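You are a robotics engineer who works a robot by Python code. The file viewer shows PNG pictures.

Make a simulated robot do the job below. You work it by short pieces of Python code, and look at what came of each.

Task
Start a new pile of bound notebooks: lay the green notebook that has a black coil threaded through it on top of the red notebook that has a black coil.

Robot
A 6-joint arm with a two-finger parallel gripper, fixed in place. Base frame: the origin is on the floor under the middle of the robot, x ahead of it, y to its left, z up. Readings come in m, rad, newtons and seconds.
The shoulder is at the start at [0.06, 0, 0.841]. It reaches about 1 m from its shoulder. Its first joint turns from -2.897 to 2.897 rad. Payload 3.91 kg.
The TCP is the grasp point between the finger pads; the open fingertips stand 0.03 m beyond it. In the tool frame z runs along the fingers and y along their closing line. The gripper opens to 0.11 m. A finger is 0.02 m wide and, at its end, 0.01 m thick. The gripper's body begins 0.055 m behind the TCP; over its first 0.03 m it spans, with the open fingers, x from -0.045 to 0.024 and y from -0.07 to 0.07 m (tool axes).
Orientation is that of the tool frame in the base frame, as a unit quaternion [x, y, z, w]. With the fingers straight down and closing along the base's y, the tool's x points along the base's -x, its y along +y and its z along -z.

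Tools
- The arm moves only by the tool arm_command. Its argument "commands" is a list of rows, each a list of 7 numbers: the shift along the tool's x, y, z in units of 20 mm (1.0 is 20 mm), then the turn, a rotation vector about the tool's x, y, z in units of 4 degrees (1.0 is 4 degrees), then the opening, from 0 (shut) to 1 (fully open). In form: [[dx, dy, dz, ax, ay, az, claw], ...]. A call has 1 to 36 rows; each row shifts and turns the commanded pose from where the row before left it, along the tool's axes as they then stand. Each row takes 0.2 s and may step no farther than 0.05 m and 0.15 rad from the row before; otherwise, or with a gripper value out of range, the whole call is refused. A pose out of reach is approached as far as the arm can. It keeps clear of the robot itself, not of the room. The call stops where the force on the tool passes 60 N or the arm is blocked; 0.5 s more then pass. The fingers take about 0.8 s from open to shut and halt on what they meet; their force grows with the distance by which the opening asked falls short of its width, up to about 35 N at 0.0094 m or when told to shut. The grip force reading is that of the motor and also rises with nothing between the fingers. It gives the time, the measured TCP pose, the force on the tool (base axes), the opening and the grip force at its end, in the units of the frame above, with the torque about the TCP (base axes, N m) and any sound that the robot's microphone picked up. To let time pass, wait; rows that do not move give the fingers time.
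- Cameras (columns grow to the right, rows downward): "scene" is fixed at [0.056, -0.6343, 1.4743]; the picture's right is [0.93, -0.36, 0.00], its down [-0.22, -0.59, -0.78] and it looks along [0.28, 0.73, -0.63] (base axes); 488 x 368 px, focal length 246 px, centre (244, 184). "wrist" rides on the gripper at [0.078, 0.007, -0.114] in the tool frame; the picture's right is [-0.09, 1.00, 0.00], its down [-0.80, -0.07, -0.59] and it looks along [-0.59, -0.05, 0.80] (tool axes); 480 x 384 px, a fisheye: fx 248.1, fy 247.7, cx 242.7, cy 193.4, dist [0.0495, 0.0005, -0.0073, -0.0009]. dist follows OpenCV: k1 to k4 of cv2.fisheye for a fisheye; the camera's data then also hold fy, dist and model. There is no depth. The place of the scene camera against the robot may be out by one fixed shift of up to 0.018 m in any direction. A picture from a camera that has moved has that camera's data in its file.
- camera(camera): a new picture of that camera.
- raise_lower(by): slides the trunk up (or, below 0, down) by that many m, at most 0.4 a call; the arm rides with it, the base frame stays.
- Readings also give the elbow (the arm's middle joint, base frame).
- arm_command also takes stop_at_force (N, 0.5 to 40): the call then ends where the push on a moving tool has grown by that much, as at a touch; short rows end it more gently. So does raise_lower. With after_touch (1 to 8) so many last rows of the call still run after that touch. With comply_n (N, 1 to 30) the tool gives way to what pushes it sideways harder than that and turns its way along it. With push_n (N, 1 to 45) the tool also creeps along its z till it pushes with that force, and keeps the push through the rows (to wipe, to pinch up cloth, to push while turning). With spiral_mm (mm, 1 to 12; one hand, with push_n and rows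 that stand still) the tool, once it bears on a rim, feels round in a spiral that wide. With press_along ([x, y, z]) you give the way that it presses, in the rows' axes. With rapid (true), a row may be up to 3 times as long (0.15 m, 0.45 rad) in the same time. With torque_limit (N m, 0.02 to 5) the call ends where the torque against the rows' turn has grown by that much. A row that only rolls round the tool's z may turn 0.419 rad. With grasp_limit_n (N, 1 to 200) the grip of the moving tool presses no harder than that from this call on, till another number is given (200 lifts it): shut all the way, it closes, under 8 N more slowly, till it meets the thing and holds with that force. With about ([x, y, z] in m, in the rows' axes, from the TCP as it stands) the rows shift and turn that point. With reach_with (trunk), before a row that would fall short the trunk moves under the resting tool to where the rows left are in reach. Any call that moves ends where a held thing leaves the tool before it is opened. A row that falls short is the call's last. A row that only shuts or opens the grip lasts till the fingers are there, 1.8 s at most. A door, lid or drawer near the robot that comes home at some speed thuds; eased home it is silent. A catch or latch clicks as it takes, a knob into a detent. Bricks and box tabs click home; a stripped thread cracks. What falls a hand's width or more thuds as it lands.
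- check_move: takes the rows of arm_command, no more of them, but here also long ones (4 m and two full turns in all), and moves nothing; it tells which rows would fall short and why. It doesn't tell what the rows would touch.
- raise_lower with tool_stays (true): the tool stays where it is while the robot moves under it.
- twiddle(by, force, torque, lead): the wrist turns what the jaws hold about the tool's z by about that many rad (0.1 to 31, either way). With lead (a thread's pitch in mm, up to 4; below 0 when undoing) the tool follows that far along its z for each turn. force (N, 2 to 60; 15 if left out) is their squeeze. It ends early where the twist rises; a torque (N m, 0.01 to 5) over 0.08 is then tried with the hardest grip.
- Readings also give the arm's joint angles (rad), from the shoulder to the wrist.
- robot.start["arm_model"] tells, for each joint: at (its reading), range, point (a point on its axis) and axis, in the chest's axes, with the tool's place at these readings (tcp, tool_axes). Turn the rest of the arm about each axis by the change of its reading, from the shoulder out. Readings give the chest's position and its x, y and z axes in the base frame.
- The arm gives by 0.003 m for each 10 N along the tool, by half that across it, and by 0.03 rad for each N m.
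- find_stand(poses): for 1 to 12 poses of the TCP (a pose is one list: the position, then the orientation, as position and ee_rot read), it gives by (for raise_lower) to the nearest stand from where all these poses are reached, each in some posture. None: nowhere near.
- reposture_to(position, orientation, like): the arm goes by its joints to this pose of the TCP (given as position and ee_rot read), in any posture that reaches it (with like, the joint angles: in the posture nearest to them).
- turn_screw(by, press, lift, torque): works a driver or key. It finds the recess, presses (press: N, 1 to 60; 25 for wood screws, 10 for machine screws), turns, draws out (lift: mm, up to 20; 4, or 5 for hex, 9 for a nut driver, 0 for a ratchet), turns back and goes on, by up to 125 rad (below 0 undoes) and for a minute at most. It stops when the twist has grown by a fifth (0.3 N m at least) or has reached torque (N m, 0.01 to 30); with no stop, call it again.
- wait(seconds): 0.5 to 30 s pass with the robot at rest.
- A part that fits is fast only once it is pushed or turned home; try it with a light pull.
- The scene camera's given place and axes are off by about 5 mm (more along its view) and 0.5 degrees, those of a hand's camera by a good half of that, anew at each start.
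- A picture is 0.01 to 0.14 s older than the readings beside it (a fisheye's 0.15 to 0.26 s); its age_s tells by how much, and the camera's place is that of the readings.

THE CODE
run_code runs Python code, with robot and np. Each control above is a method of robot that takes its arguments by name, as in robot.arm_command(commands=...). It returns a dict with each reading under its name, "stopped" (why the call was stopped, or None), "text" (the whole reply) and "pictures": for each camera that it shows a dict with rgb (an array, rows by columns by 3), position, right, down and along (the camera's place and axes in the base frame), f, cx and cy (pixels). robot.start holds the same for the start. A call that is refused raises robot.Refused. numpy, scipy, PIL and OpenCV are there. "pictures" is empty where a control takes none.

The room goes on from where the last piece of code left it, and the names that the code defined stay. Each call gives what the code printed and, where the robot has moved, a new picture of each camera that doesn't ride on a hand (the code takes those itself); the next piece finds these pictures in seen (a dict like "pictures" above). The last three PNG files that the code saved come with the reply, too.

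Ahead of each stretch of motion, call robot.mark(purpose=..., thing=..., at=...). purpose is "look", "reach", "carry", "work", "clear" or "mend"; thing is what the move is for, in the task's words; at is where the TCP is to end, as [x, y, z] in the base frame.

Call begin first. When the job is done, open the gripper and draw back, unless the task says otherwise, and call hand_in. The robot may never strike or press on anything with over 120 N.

Request:
begin()

```text
The code runs in /workdir/runs/start0.
t: 0.0
position: [0.2997, 0.1961, 1.0485]
ee_rot: [0.0, 1.0, 0.0, 0.0]
wrist_force: [-0.1, -0.5, -0.7]
ft_torque: [-0.01, -0.02, 0.02]
gripper_width: 0.1098
grasp_force: 0.1
joint angles: [-0.894, -0.024, 0.0, 1.497, 0.0, 1.669, 0.894]
elbow: [0.0242, -0.0489, 1.2676]
trunk travel left (down, up): [-0.256, 0.284]
chest position: [0.0001, -0.0001, 0.8406]
chest axes: [[1.0, -0.0002, 0.0001], [0.0002, 1.0, -0.0004], [-0.0001, 0.0004, 1.0]]
at 0 s; pictures: scene
```

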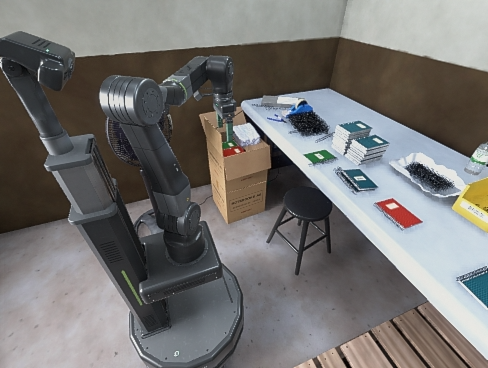

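```python
from PIL import Image
import cv2
print(robot.start.keys())
print(robot.start['arm_model'])
s=robot.start['pictures']['scene']
print({k:v for k,v in s.items() if k!='rgb'})
im=Image.fromarray(s['rgb']); im.crop((230,70,488,330)).resize((1290,1300),Image.LANCZOS).save('s.png')
w=robot.camera(camera='wrist')['pictures']['wrist']
print({k:v for k,v in w.items() if k!='rgb'})
Image.fromarray(w['rgb']).resize((960,768),Image.LANCZOS).save('w.png')
```

```text
dict_keys(['stopped', 'text', 't', 'position', 'ee_rot', 'wrist_force', 'ft_torque', 'gripper_width', 'grasp_force', 'joint angles', 'elbow', 'trunk travel left (down, up)', 'chest position', 'chest axes', 'pictures', 'arm_model'])
{'at': [-0.89361, -0.02374, 0.0, 1.49697, 0.0, 1.66853, 0.89361], 'range': [[-2.86234, 2.86234], [-1.46608, 2.05949], [0.0, 0.0], [0.03491, 2.6529], [-2.86234, 2.86234], [-2.00713, 2.00713], [-3.00197, 3.00197]], 'point': [[0.0601, -0.0002, -0.1799], [0.0601, -0.0003, 0.0001], [0.0582, -0.0027, 0.1291], [0.0224, -0.0474, 0.4288], [0.0973, 0.0458, 0.3903], [0.3007, 0.1948, 0.4142], [0.3007, 0.1949, 0.3442]], 'axis': [[-0.0001, 0.0004, -1.0], [-0.7793, 0.6267, 0.0003], [0.0, 0.0, 0.0], [-0.7793, 0.6267, 0.0003], [0.6237, 0.7755, 0.0977], [-0.7793, 0.6267, 0.0003], [-0.0001, 0.0003, -1.0]], 'slides': [False, False, False, False, False, False, False], 'tcp': [0.3007, 0.1949, 0.2092], 'tool_axes': [[-1.0, 0.0002, 0.0001], [0.0002, 1.0, 0.0003], [-0.0001, 0.0003, -1.0]]}
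{'position': array([ 0.056 , -0.6343,  1.4743]), 'right': array([ 0.9347, -0.3554,  0.    ]), 'down': array([-0.2233, -0.5872, -0.778 ]), 'along': array([ 0.2765,  0.7272, -0.6282]), 'f': 246.3, 'cx': 244.0, 'cy': 184.0, 'age_s': 0.128}
{'position': array([0.2237, 0.2018, 1.1634]), 'right': array([ 8.840e-02,  9.961e-01, -1.000e-04]), 'down': array([ 0.8012, -0.0711,  0.5941]), 'along': array([ 0.5919, -0.0526, -0.8043]), 'f': 248.1, 'cx': 242.7, 'cy': 193.4, 'fy': 247.7, 'dist': array([ 0.0495,  0.0005, -0.0073, -0.0009]), 'model': 'fisheye', 'age_s': 0.235}
at 0 s; pictures: s.png, w.png
```

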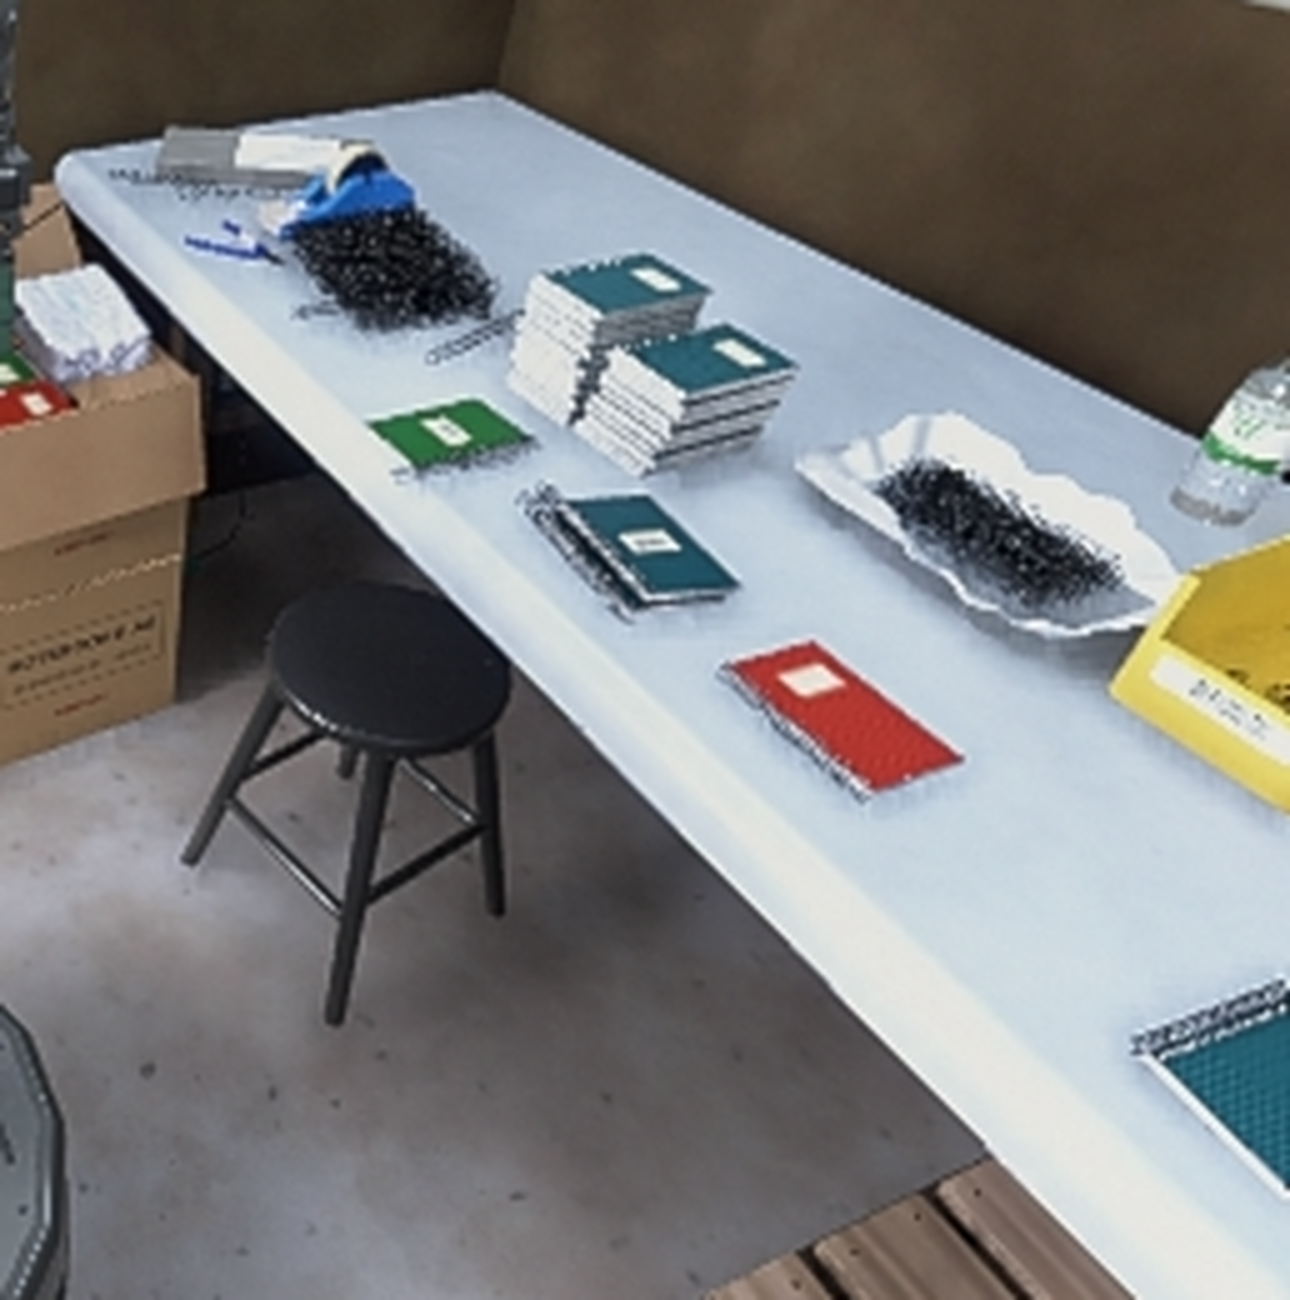

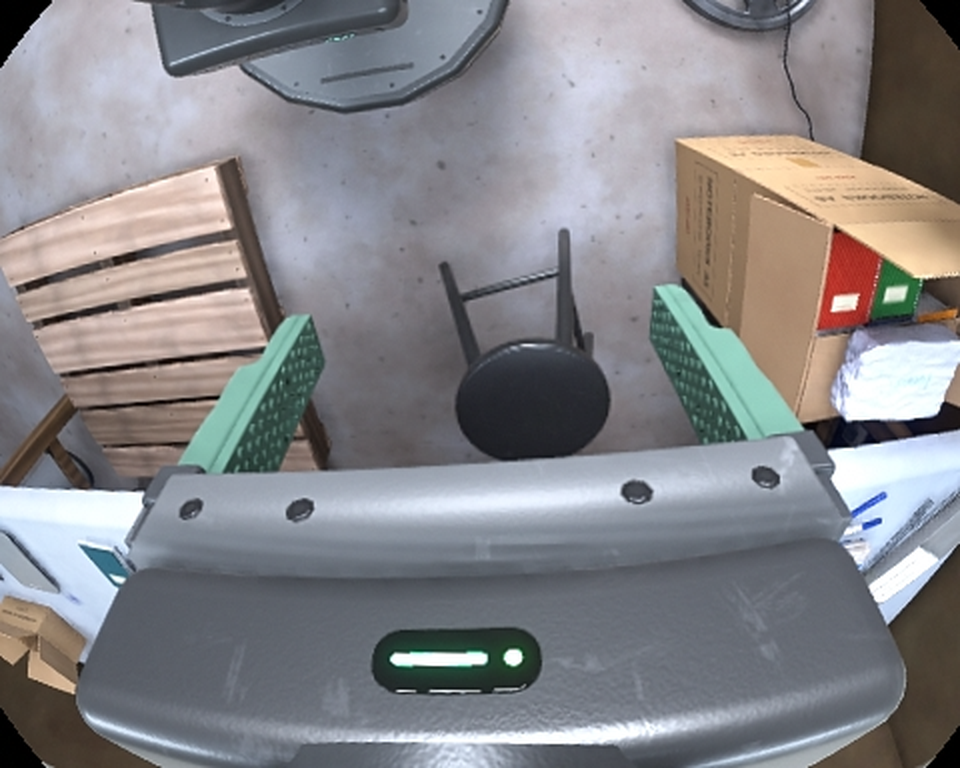

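```python
from scipy.spatial.transform import Rotation as R
def ray(c,u,v):
    if c.get('model')=='fisheye':
        K=np.array([[c['f'],0,c['cx']],[0,c['fy'],c['cy']],[0,0,1.]])
        xd=(u-c['cx'])/c['f']; yd=(v-c['cy'])/c['fy']; td=np.hypot(xd,yd); k=c['dist']; t=td
        for i in range(20):
            t-= (t*(1+k[0]*t**2+k[1]*t**4+k[2]*t**6+k[3]*t**8)-td)/(1+3*k[0]*t**2+5*k[1]*t**4+7*k[2]*t**6+9*k[3]*t**8)
        d=np.array([np.sin(t)*xd/max(td,1e-9),np.sin(t)*yd/max(td,1e-9),np.cos(t)])
    else: d=np.array([(u-c['cx'])/c['f'],(v-c['cy'])/c['f'],1])
    d=d[0]*np.array(c['right'])+d[1]*np.array(c['down'])+d[2]*np.array(c['along'])
    return np.array(c['position']),d/np.linalg.norm(d)
def onz(c,u,v,z):
    o,d=ray(c,u,v); return o+d*(z-o[2])/d[2]
def proj(c,P):
    P=np.asarray(P,float)-c['position']
    x=P@c['right'];y=P@c['down'];z=P@c['along']
    if c.get('model')=='fisheye':
        r=np.hypot(x,y);t=np.arctan2(r,z);k=c['dist'];td=t*(1+k[0]*t**2+k[1]*t**4+k[2]*t**6+k[3]*t**8)
        return np.stack([c['cx']+c['f']*td*x/r,c['cy']+c['fy']*td*y/r],-1)
    return np.stack([c['cx']+c['f']*x/z,c['cy']+c['f']*y/z],-1)
def tri(rs):
    A=np.zeros((3,3));b=np.zeros(3)
    for o,d in rs:
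        M=np.eye(3)-np.outer(d,d);A+=M;b+=M@o
    p=np.linalg.solve(A,b); return p,[np.linalg.norm(np.cross(p-o,d)) for o,d in rs]
def crop(c,box,sc,name):
    Image.fromarray(c['rgb']).crop(box).resize(((box[2]-box[0])*sc,(box[3]-box[1])*sc),Image.BICUBIC).save(name)
def ortho(c,z,xr,yr,res=0.001):
    xs=np.arange(xr[1],xr[0],-res);ys=np.arange(yr[1],yr[0],-res)
    X,Y=np.meshgrid(xs,ys,indexing='ij');uv=proj(c,np.stack([X,Y,np.full_like(X,z)],-1)).astype(np.float32)
    return cv2.remap(c['rgb'],uv[...,0],uv[...,1],cv2.INTER_CUBIC)
ss=[robot.camera(camera='scene')['pictures']['scene'] for i in range(8)]
s0=dict(ss[0]); s0['rgb']=np.mean([x['rgb'] for x in ss],0).astype(np.uint8)
w0=w
crop(s0,(295,135,385,200),14,'a.png')
crop(w,(0,230,90,350),8,'b.png')
crop(w,(400,200,480,320),8,'c.png')
np.set_printoptions(precision=4,suppress=True)
print(tri([ray(s0,457,279),ray(w,40,273)]))
print(tri([ray(s0,267,118),ray(w,443,247)]))
for z in (0.7,0.75,0.8):
  print(z,[onz(s0,u,v,z) for u,v in [(303.5,154.5),(325,149.5),(336,157),(313.5,163.5)]])
  print(z,[onz(s0,u,v,z) for u,v in [(375,203),(392,198),(422.5,221.5),(404,228)]])
```

```text
(array([ 0.7438, -0.5011,  0.8245]), [np.float64(0.007724085484079925), np.float64(0.007724085484079931)])
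(array([0.7408, 0.7422, 0.7951]), [np.float64(0.0006211067913444817), np.float64(0.0006211067913444441)])
0.7 [array([0.8217, 0.3957, 0.7   ]), array([0.9734, 0.3985, 0.7   ]), array([0.9832, 0.3053, 0.7   ]), array([0.824 , 0.2944, 0.7   ])]
0.7 [array([ 0.907 , -0.0798,  0.7   ]), array([ 1.0065, -0.0813,  0.7   ]), array([ 1.01, -0.24,  0.7 ]), array([ 0.9076, -0.2392,  0.7   ])]
0.75 [array([0.7722, 0.3292, 0.75  ]), array([0.9141, 0.3318, 0.75  ]), array([0.9233, 0.2446, 0.75  ]), array([0.7744, 0.2344, 0.75  ])]
0.75 [array([ 0.8521, -0.1156,  0.75  ]), array([ 0.9451, -0.117 ,  0.75  ]), array([ 0.9484, -0.2655,  0.75  ]), array([ 0.8526, -0.2648,  0.75  ])]
0.8 [array([0.7228, 0.2626, 0.8   ]), array([0.8549, 0.2651, 0.8   ]), array([0.8634, 0.184 , 0.8   ]), array([0.7248, 0.1744, 0.8   ])]
0.8 [array([ 0.7971, -0.1514,  0.8   ]), array([ 0.8838, -0.1527,  0.8   ]), array([ 0.8868, -0.2909,  0.8   ]), array([ 0.7976, -0.2903,  0.8   ])]
at 0 s; pictures: a.png, b.png, c.png
```

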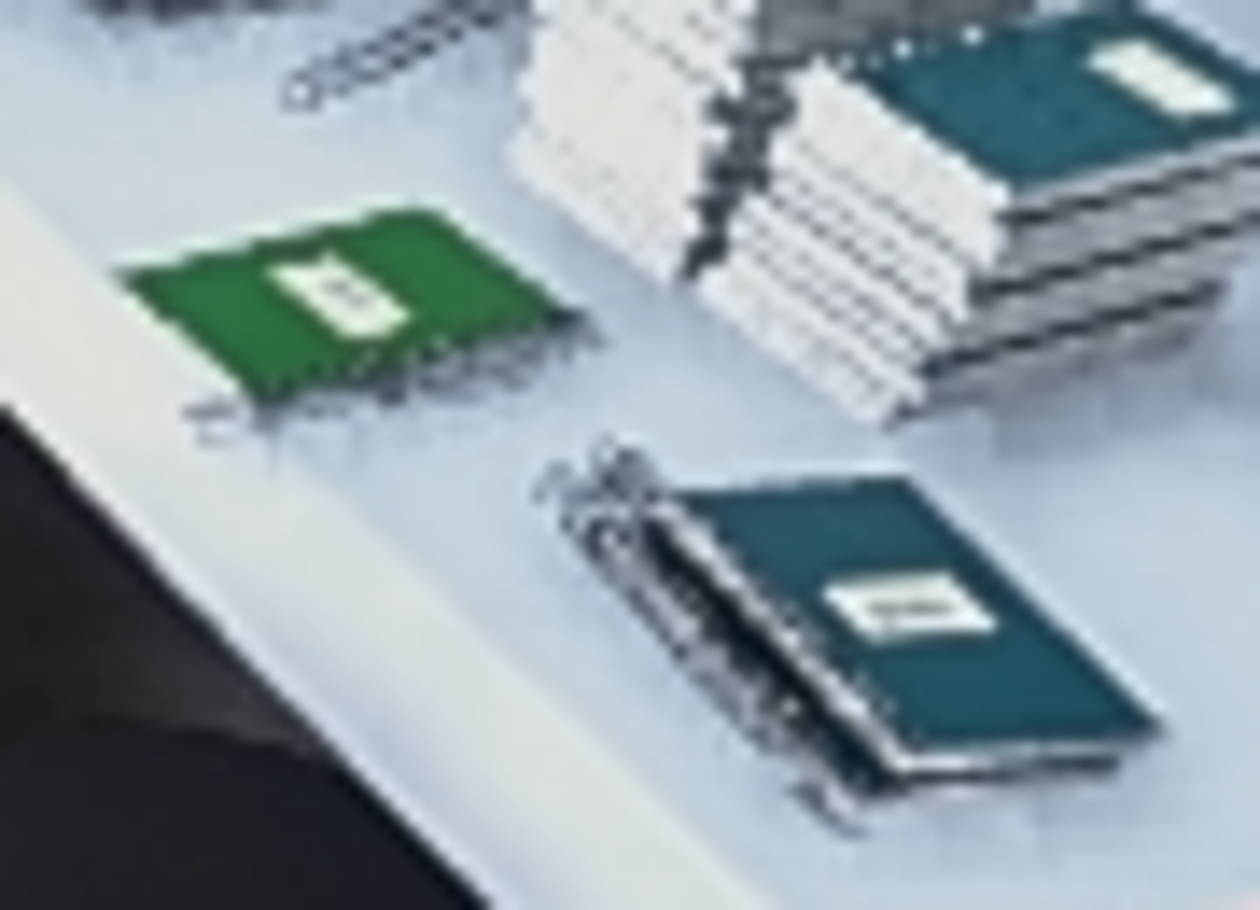

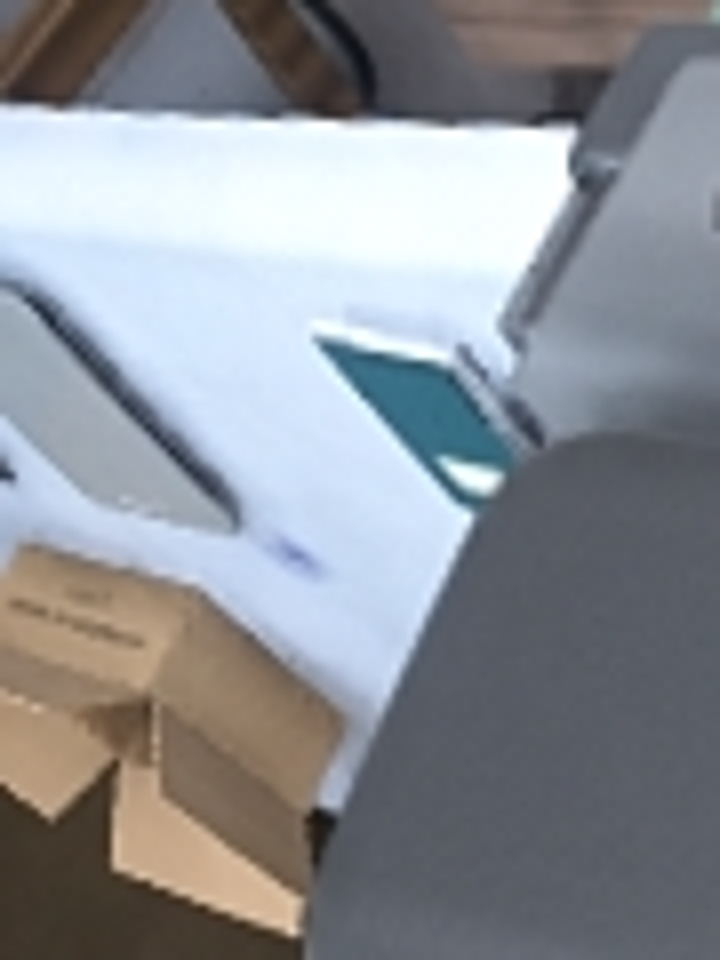

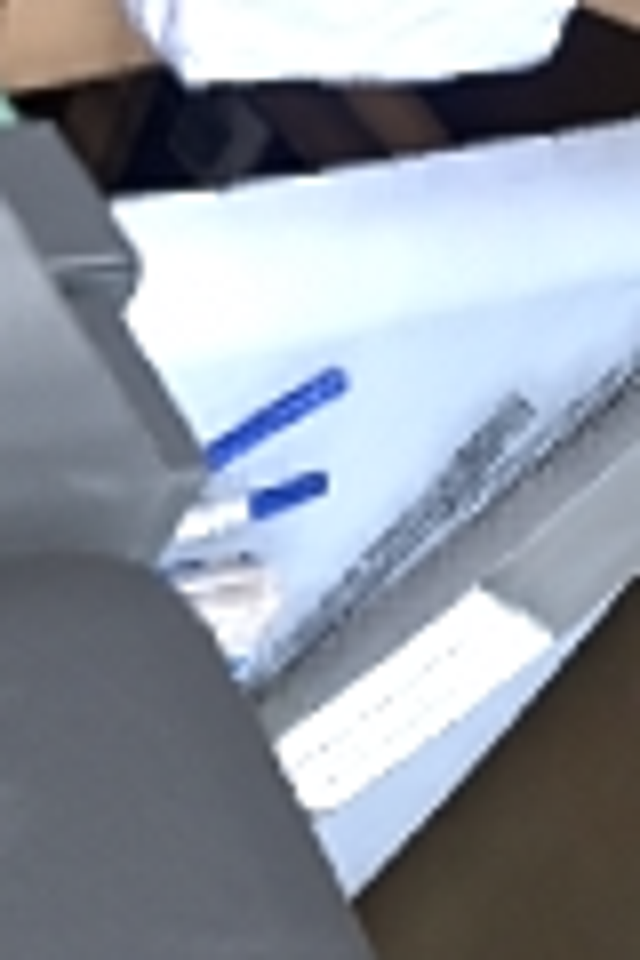

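```python
print(tri([ray(s0,459,280.5),ray(w,55.5,275)]))
print(tri([ray(s0,275,114.5),ray(w,440,259.5)]))
o=ortho(s0,0.80,(0.6,1.15),(-0.45,0.45),0.0007);Image.fromarray(o).save('a.png')
crop(s0,(365,185,435,240),16,'b.png')
crop(s0,(195,100,285,180),12,'c.png')
# edge of table: intersect planes
def plane(c,p,q):
    o,d=ray(c,*p);o,e=ray(c,*q);n=np.cross(d,e);return n/np.linalg.norm(n),o
n1,o1=plane(s0,(295,164),(427,299)); n2,o2=plane(w,(0,242.5),(479,214.5))
for y in (-0.3,0.2,0.5):
    print(y,np.linalg.solve(np.array([n1,n2,[0,1,0]]),[n1@o1,n2@o2,y]))
```

```text
(array([ 0.7985, -0.4962,  0.7821]), [np.float64(0.0020859385911060372), np.float64(0.0020859385911057393)])
(array([0.816 , 0.7769, 0.7907]), [np.float64(0.0035180184469430172), np.float64(0.0035180184469433273)])
-0.3 [ 0.734  -0.3     0.6967]
0.2 [0.7107 0.2    0.7177]
0.5 [0.6968 0.5    0.7303]
at 0 s; pictures: a.png, b.png, c.png
```

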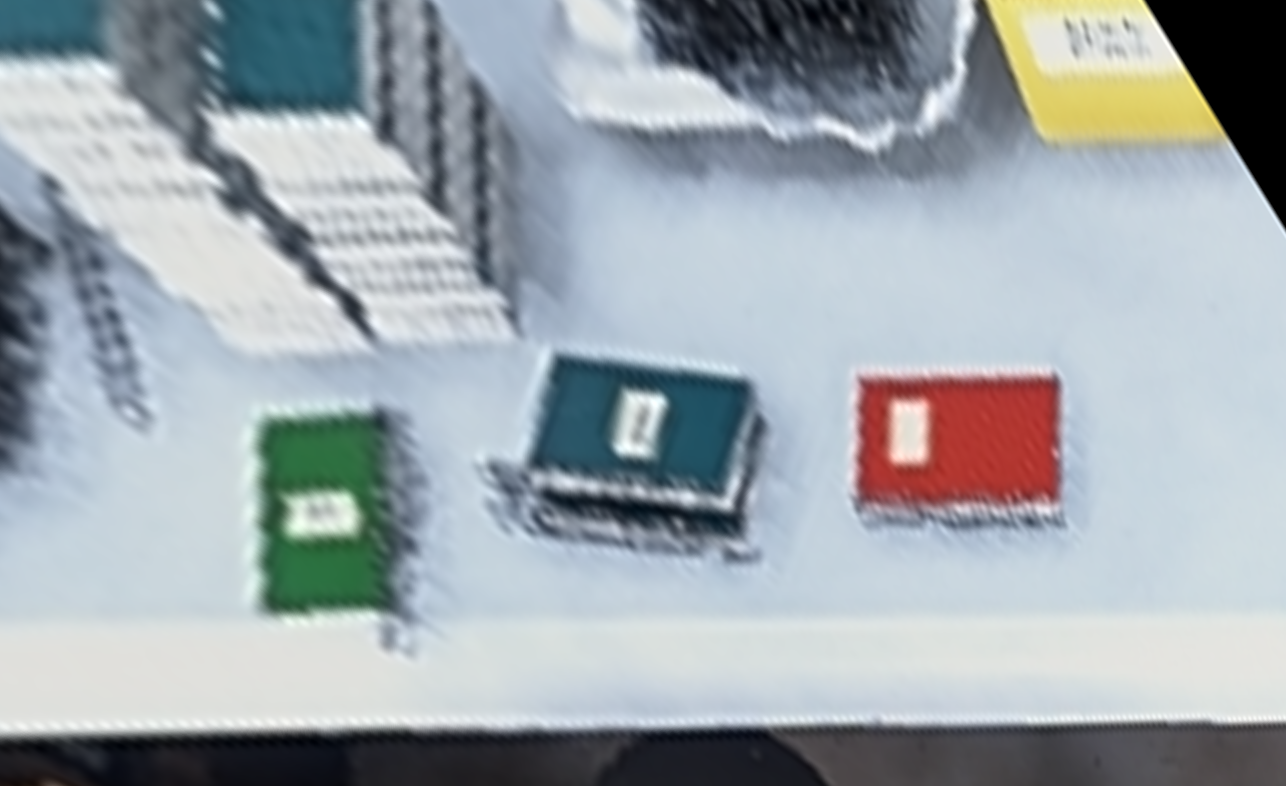

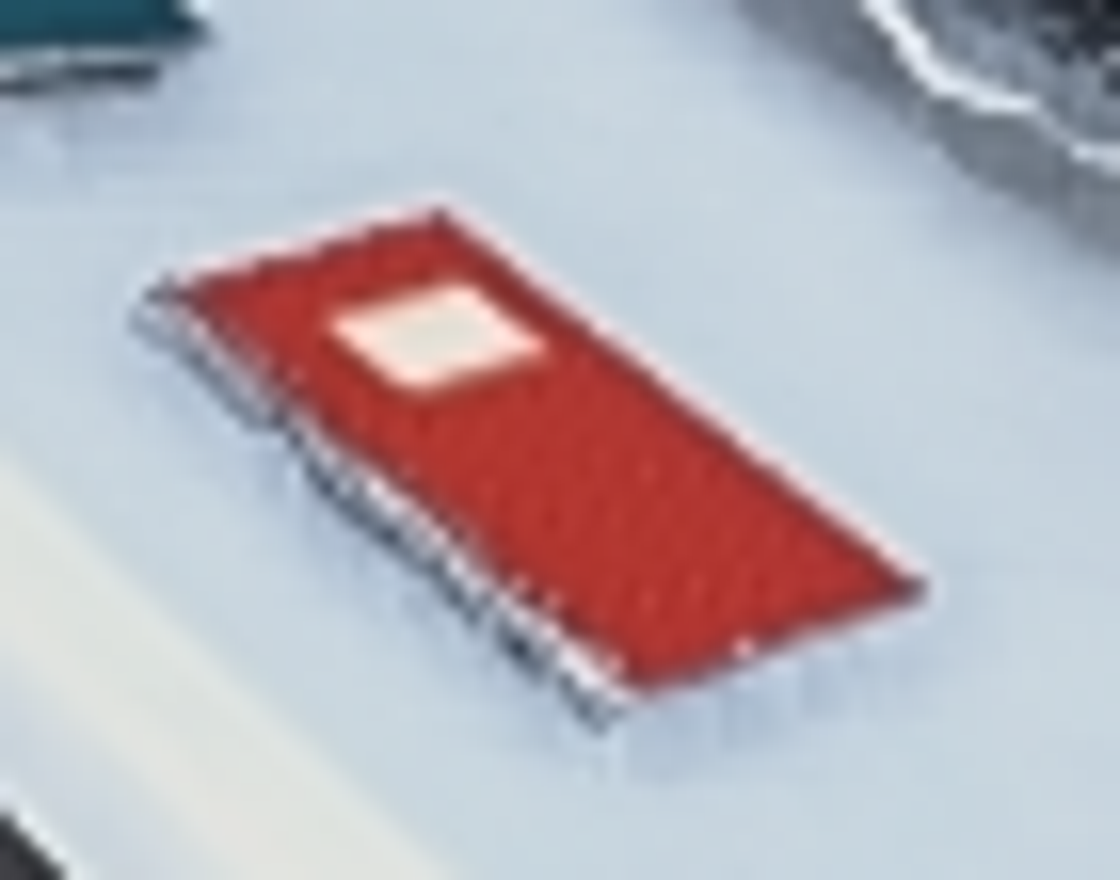

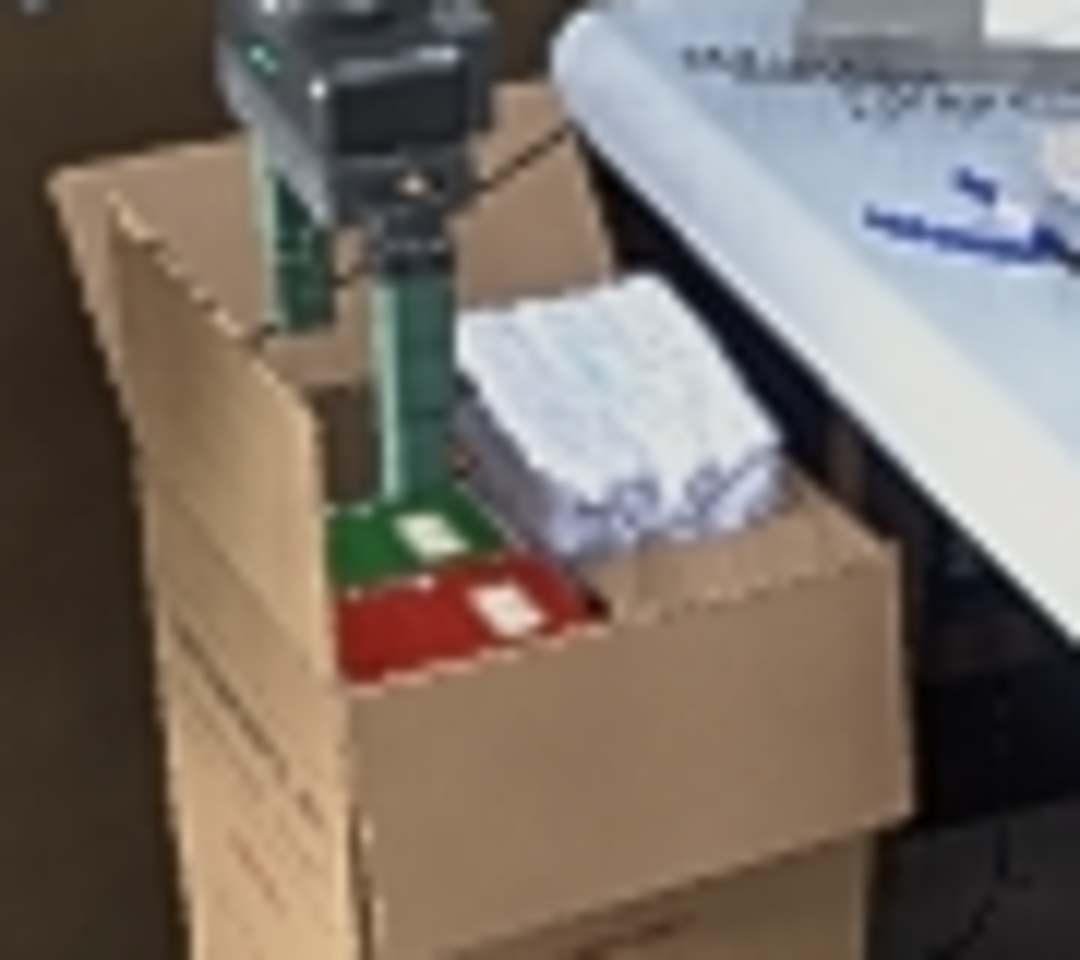

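```python
from scipy.optimize import least_squares
am=robot.start['arm_model']
def fk(q,h=0.8406):
    T=np.eye(4);pts=[]
    for i in range(7):
        a=np.array(am['axis'][i]);p=np.array(am['point'][i])
        pts.append((T@np.r_[p,1])[:3]+[0,0,h])
        if np.linalg.norm(a)<.5: continue
        M=np.eye(4);M[:3,:3]=R.from_rotvec(a/np.linalg.norm(a)*(q[i]-am['at'][i])).as_matrix();M[:3,3]=p-M[:3,:3]@p;T=T@M
    return (T@np.r_[am['tcp'],1])[:3]+[0,0,h],R.from_matrix(T[:3,:3]@np.array(am['tool_axes']).T),pts
idx=[0,1,3,4,5,6]
def ik(p,r,q0,h):
    def f(x):
        q=np.zeros(7);q[idx]=x;P,Rr,_=fk(q,h);return np.r_[P-p,0.2*(Rr*r.inv()).as_rotvec()]
    rg=np.array(am['range'])[idx]
    s=least_squares(f,np.clip(np.array(q0)[idx],rg[:,0]+1e-4,rg[:,1]-1e-4),bounds=(rg[:,0],rg[:,1]));q=np.zeros(7);q[idx]=s.x;return q,np.linalg.norm(s.fun)
R0=R.from_quat([0,1,0,0])
def ori(yaw,tilt,lean=0):
    return R.from_euler('y',-lean,degrees=True)*R.from_euler('z',yaw,degrees=True)*R.from_euler('y',-tilt,degrees=True)*R0
q0=robot.start['joint angles']
for tilt in (15,25,30,35):
    r=ori(0,tilt);pg=np.array([0.81,0.24,0.78])-0.028*r.apply([0,0,1])
    print(tilt,'grasp',ik(pg,r,q0,0.98))
    for x in (0.84,0.85,0.86):
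        r2=ori(-90,tilt);pp=np.array([x,-0.205,0.79])-0.028*r2.apply([0,0,1])
        print('  place',x,ik(pp,r2,[0,1,0,1.5,0.5,1,1],0.98), robot.find_stand(poses=[list(pg)+list(r.as_quat()),list(pp)+list(r2.as_quat())])['text'])
for y in(-.06,.06): print(proj(s0,[0.2997,0.1961+y,1.0185]))
crop(s0,(205,95,250,150),20,'a.png')
```

```text
15 grasp (array([-0.424 ,  1.2747,  0.    ,  0.6022, -0.125 ,  1.0287,  0.4756]), np.float64(3.6016534533241723e-09))
  place 0.84 (array([ 0.1034,  1.5319,  0.    ,  0.0349, -0.2614,  1.5409,  1.4698]), np.float64(0.0019354929068734457)) by: None
  place 0.85 (array([ 0.1012,  1.5328,  0.    ,  0.0349, -0.2638,  1.5162,  1.4722]), np.float64(0.008796079880154175)) by: None
  place 0.86 (array([ 0.099 ,  1.5338,  0.    ,  0.0349, -0.2661,  1.4913,  1.4747]), np.float64(0.015662782510314156)) by: None
25 grasp (array([-0.4438,  1.2051,  0.    ,  0.8283, -0.2764,  0.7289,  0.615 ]), np.float64(2.2717867763147983e-11))
  place 0.84 (array([ 0.0604,  1.5265,  0.    ,  0.1152, -0.4377,  1.481 ,  1.546 ]), np.float64(1.4557209371990956e-10)) by: None
  place 0.85 (array([ 0.0591,  1.5634,  0.    ,  0.0349, -0.4379,  1.506 ,  1.5288]), np.float64(0.00414423281743474)) by: None
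  place 0.86 (array([ 0.0576,  1.5643,  0.    ,  0.0349, -0.4403,  1.4812,  1.5307]), np.float64(0.011068058536282706)) by: None
30 grasp (array([-0.4511,  1.1836,  0.    ,  0.9311, -0.4056,  0.5861,  0.7403]), np.float64(1.4116227413500023e-11))
  place 0.84 (array([ 0.0409,  1.5239,  0.    ,  0.1617, -0.5276,  1.4509,  1.593 ]), np.float64(1.7595157945634822e-09)) by: None
  place 0.85 (array([ 0.04  ,  1.5815,  0.    ,  0.0349, -0.5253,  1.5027,  1.5589]), np.float64(0.002404674420123769)) by: None
  place 0.86 (array([ 0.0389,  1.5823,  0.    ,  0.0349, -0.5278,  1.4779,  1.5604]), np.float64(0.00935006372696863)) by: None
35 grasp (array([-0.4523,  1.1702,  0.    ,  1.034 , -0.6153,  0.4497,  0.9453]), np.float64(3.8967018382976465e-12))
  place 0.84 (array([ 0.023 ,  1.5282,  0.    ,  0.1969, -0.6179,  1.4314,  1.6409]), np.float64(2.66225038835437e-11)) by: None
  place 0.85 (array([ 0.0224,  1.6013,  0.    ,  0.0349, -0.613 ,  1.5005,  1.59  ]), np.float64(0.001080025648767259)) by: None
  place 0.86 (array([ 0.0216,  1.6019,  0.    ,  0.0349, -0.6154,  1.4757,  1.5911]), np.float64(0.008041822566462293)) by: None
[231.5998 142.9879]
[222.1891 129.2282]
at 0 s; pictures: scene, a.png
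```

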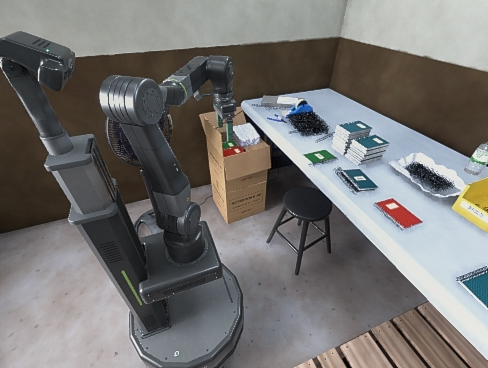

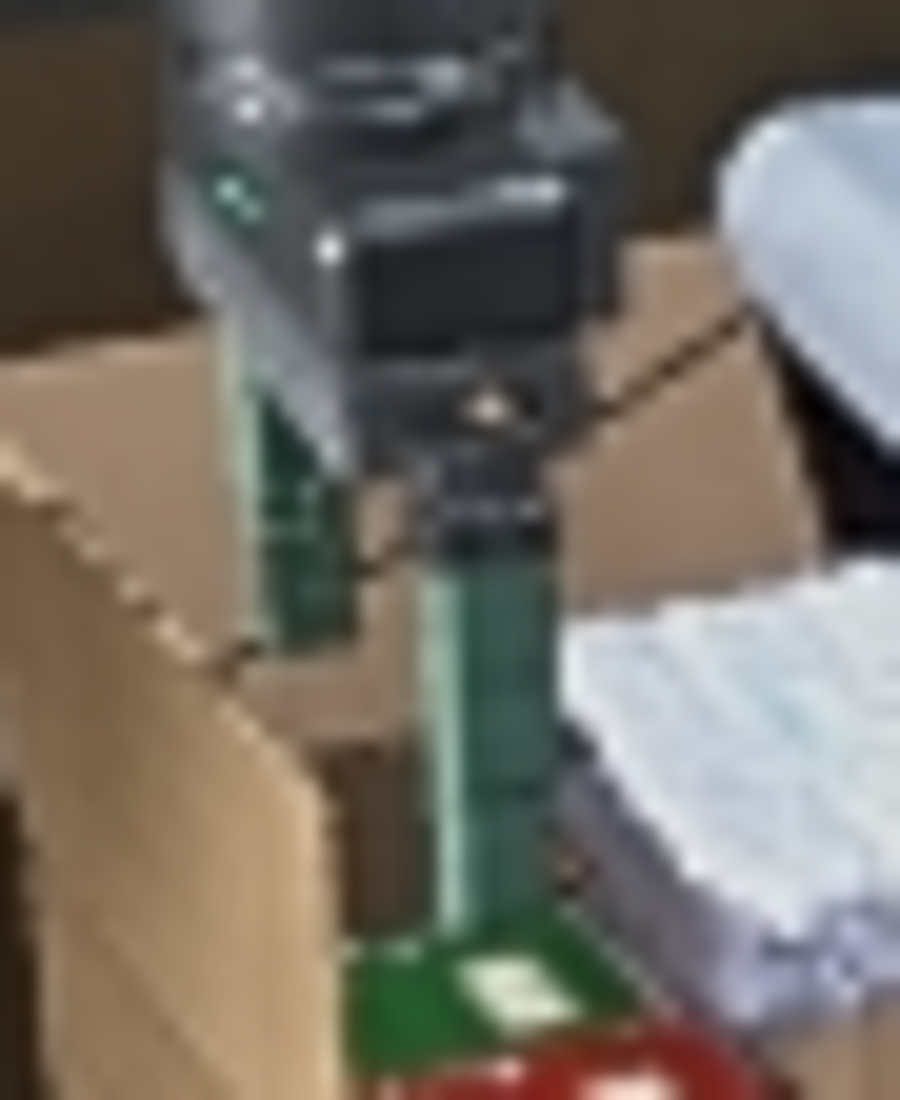

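```python
def reach_ok(p,r):
    return robot.find_stand(poses=[list(p)+list(r.as_quat())])
def maxx(r,y=-0.21,z=0.79):
    lo,hi=0.78,0.94
    for i in range(6):
        m=(lo+hi)/2
        a=reach_ok(np.array([m,y,z])-0.028*r.apply([0,0,1]),r)
        if a['by'] is None: hi=m
        else: lo=m;by=a['by']
    wc=np.array([lo,y,z])-0.233*r.apply([0,0,1])
    return round(lo,3),round(float(np.hypot(wc[0]-.06,wc[1])),3),by if lo>0.78 else None
import time
t=time.time()
for tilt in (25,35):
    for yaw in (-90,-80,-70):
        print(tilt,yaw,maxx(ori(yaw,tilt)),time.time()-t)
```

```text
25 -90 (0.802, 0.751, 0.2) 0.38274645805358887
25 -80 (0.818, 0.749, 0.1) 0.7570505142211914
25 -70 (0.835, 0.751, 0.2) 1.1321907043457031
35 -90 (0.805, 0.749, 0.1) 1.4826381206512451
35 -80 (0.828, 0.748, 0.1) 1.8677077293395996
35 -70 (0.85, 0.749, 0.1) 2.2824628353118896
at 0 s; pictures: scene
```

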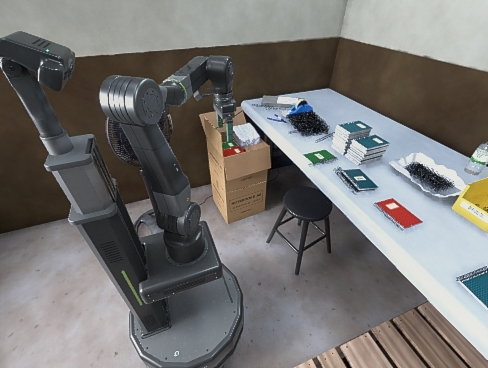

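```python
cur_p=np.array(robot.start['position']);cur_r=R.from_quat(robot.start['ee_rot'])
def rows_from(p0,r0,poses):
    rows=[]
    for p,r,g in poses:
        rows.append([float(x) for x in np.r_[r0.inv().apply(np.array(p)-p0)/0.02,np.degrees((r0.inv()*r).as_rotvec())/4,g]]);p0=np.array(p);r0=r
    return rows
for x in (0.80,0.82,0.83,0.84,0.86):
    r1=ori(0,30);r2=ori(-90,30)
    pp=np.array([x,-0.21,0.79])-0.028*r2.apply([0,0,1])
    wc=pp-0.205*r2.apply([0,0,1])
    print(x,np.linalg.norm(wc-[.06,0,.8406]),robot.check_move(commands=rows_from(cur_p,cur_r,[([0.7,0.23,0.95],r1,1),([0.795,0.23,0.81],r1,1),([0.78,0.2,0.88],r1,1),(pp+[-0.04,0,0.05],r2,1),(pp,r2,1)]))['text'])
```

```text
0.8 0.761051133228855 every row is in reach
0.82 0.7805119008630966 every row is in reach
0.83 0.7902523820836761 every row is in reach
0.84 0.799999267117742 would fall short: row 5 (row 5: joint 3 at its end (1 is at the shoulder); short by 0.019 m and 0.0 rad; the last pose is in reach with the trunk moved by 0.05 m; with reach_with the robot looks for a place from which the rows are in reach)
0.86 0.8195113345091235 would fall short: row 5 (row 5: joint 3 at its end (1 is at the shoulder); short by 0.065 m and 0.0 rad; no clear posture reaches the last pose from here; it does with the tool turned by [0.0, -0.454, 0.262] rad about the base axes; with reach_with the robot looks for a place from which the rows are in reach)
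at 0 s; pictures: scene
```

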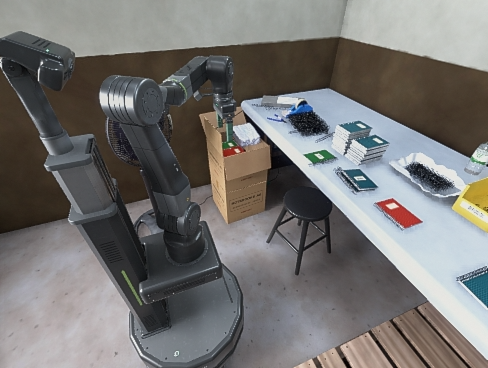

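```python
from scipy.spatial.transform import Slerp
from scipy.interpolate import CubicSpline
last=robot.start
def send(poses,**kw):
    global cur_p,cur_r,last
    rows=rows_from(cur_p,cur_r,poses)
    last=robot.arm_command(commands=rows,**kw)
    if last['stopped']:
        cur_p=np.array(last['position']);cur_r=R.from_quat(last['ee_rot'])
    else:
        cur_p=np.array(poses[-1][0],float);cur_r=poses[-1][1]
    print(last['text']);return last
def line(p,r,g,n):
    sl=Slerp([0,1],R.concatenate([cur_r,r]));out=[]
    for i in range(1,n+1):
        t=i/n;s=0.5*t+0.5*(3*t*t-2*t**3)
        out.append((cur_p+(np.array(p)-cur_p)*s,sl(min(s,1)),g))
    return out
def wpic(name='w.png'):
    w=robot.camera(camera='wrist')['pictures']['wrist']
    ws=[robot.camera(camera='wrist')['pictures']['wrist'] for i in range(5)]
    w=dict(ws[-1]);w['rgb']=np.mean([x['rgb'] for x in ws],0).astype(np.uint8)
    Image.fromarray(w['rgb']).resize((1440,1152),Image.BICUBIC).save(name);return w
P1=[0.70,0.23,0.95]
robot.mark(purpose='reach',thing='green notebook with a black coil',at=P1)
send(line(P1,ori(0,30),1,13))
w1=wpic()
```

```text
t: 3.7
position: [0.7015, 0.2287, 0.9516]
ee_rot: [0.0, 0.966, 0.001, 0.258]
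wrist_force: [0.7, 0.4, -0.1]
ft_torque: [0.01, -0.01, 0.01]
gripper_width: 0.1098
grasp_force: 0.0
joint angles: [-0.508, 0.67, 0.0, 1.033, -0.293, 0.99, 0.614]
elbow: [0.2598, 0.1087, 1.2068]
joints allow a turn about the tool's z of: [2.269, -3.491]
trunk travel left (down, up): [-0.256, 0.284]
chest position: [0.0009, 0.0004, 0.8405]
chest axes: [[1.0, 0.0, -0.0012], [0.0, 1.0, -0.0008], [0.0012, 0.0008, 1.0]]
at 4 s; pictures: scene, w.png
```

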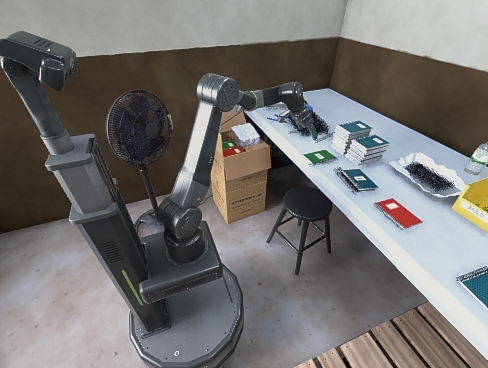

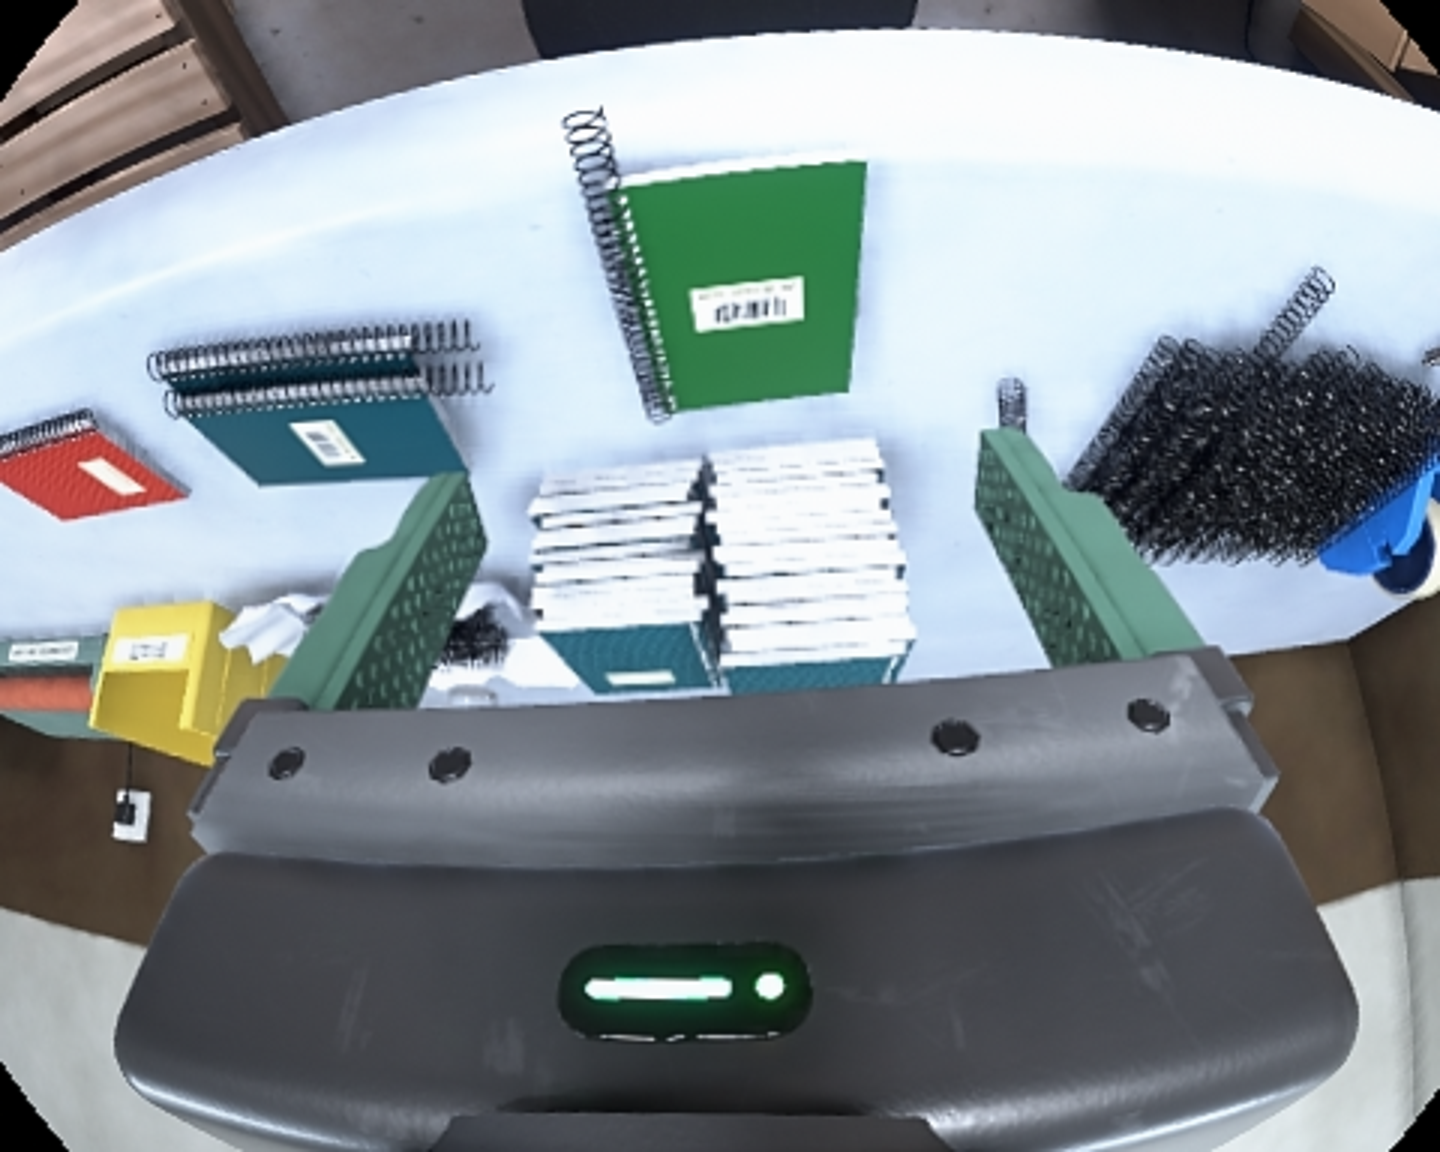

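```python
def W(u,v,sc=3,o=(0,0)): return (o[0]+(u+.5)/sc-.5,o[1]+(v+.5)/sc-.5)
sc_=dict(s0);sc_['position']=s0['position']+[0.0064,-0.0085,-0.007]
A=lambda u,v:W(u,v,14,(295,135));B=lambda u,v:W(u,v,16,(365,185))
pairs={'g nearL':(A(112,272),W(867,160)),'g farL':(A(425,203),W(849,391)),'g label':(A(338,296),W(748,304)),'teal farL':(A(905,475),W(469,473)),'teal farR':(A(1165,732),W(258,486)),'teal label':(A(908,606),W(327,443)),'r farL':(B(442,208),W(190,495)),'r farR':(B(928,585),W(63,520)),'r label':(B(436,336),W(112,476))}
for k,(a,b) in pairs.items(): print(k,tri([ray(sc_,*a),ray(w1,*b)]),tri([ray(s0,*a),ray(w1,*b)]))
for y in(-.055,.055):
  for x in (-.01,.01): print(proj(w1,np.array(last['position'])+R.from_quat(last['ee_rot']).apply([x,y,0.03]))*3+1)
Image.fromarray(ortho(w1,0.78,(0.66,0.98),(0.08,0.40),0.0003)).save('a.png')
crop(w1,(175,25,305,150),9,'b.png')
crop(w1,(0,95,170,185),8,'c.png')
```

```text
g nearL (array([0.7422, 0.2821, 0.7764]), [np.float64(0.0010553635056693763), np.float64(0.0010553635056693433)]) (array([0.7288, 0.2789, 0.7927]), [np.float64(0.0005877082069462237), np.float64(0.0005877082069466217)])
g farL (array([0.8828, 0.2829, 0.776 ]), [np.float64(0.0006643238295146707), np.float64(0.000664323829514599)]) (array([0.8658, 0.2801, 0.7904]), [np.float64(0.001758229374859589), np.float64(0.0017582293748595584)])
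g label (array([0.8104, 0.2346, 0.7793]), [np.float64(8.783520085623299e-05), np.float64(8.783520085634532e-05)]) (array([0.7967, 0.2346, 0.7929]), [np.float64(4.24974530846781e-05), np.float64(4.249745308479608e-05)])
teal farL (array([0.9228, 0.0651, 0.7802]), [np.float64(0.0018161894226544552), np.float64(0.0018161894226544676)]) (array([0.9123, 0.0707, 0.7889]), [np.float64(0.003105477173031574), np.float64(0.003105477173031468)])
teal farR (array([ 0.9032, -0.0751,  0.7811]), [np.float64(0.0006467532754827982), np.float64(0.000646753275482838)]) (array([ 0.8954, -0.0671,  0.7878]), [np.float64(0.0016880110402663943), np.float64(0.0016880110402662343)])
teal label (array([0.8674, 0.0011, 0.7852]), [np.float64(0.0011755309596504797), np.float64(0.001175530959650481)]) (array([0.8589, 0.0083, 0.7929]), [np.float64(0.001998131735187555), np.float64(0.0019981317351876185)])
r farL (array([ 0.9139, -0.1464,  0.7734]), [np.float64(0.0020351113707454257), np.float64(0.0020351113707452527)]) (array([ 0.907 , -0.1379,  0.7795]), [np.float64(0.0030247951830578634), np.float64(0.0030247951830577632)])
r farR (array([ 0.9136, -0.2898,  0.7752]), [np.float64(0.002145562858929789), np.float64(0.0021455628589300405)]) (array([ 0.9084, -0.2807,  0.7801]), [np.float64(0.0030828041965473628), np.float64(0.0030828041965475813)])
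r label (array([ 0.8719, -0.1844,  0.7762]), [np.float64(0.0014406792993629483), np.float64(0.0014406792993628442)]) (array([ 0.866 , -0.1753,  0.7819]), [np.float64(0.0021499982763987847), np.float64(0.0021499982763987604)])
[508.3313 536.286 ]
[486.8513 461.873 ]
[977.2164 501.7836]
[984.9196 423.0129]
at 4 s; pictures: a.png, b.png, c.png
```

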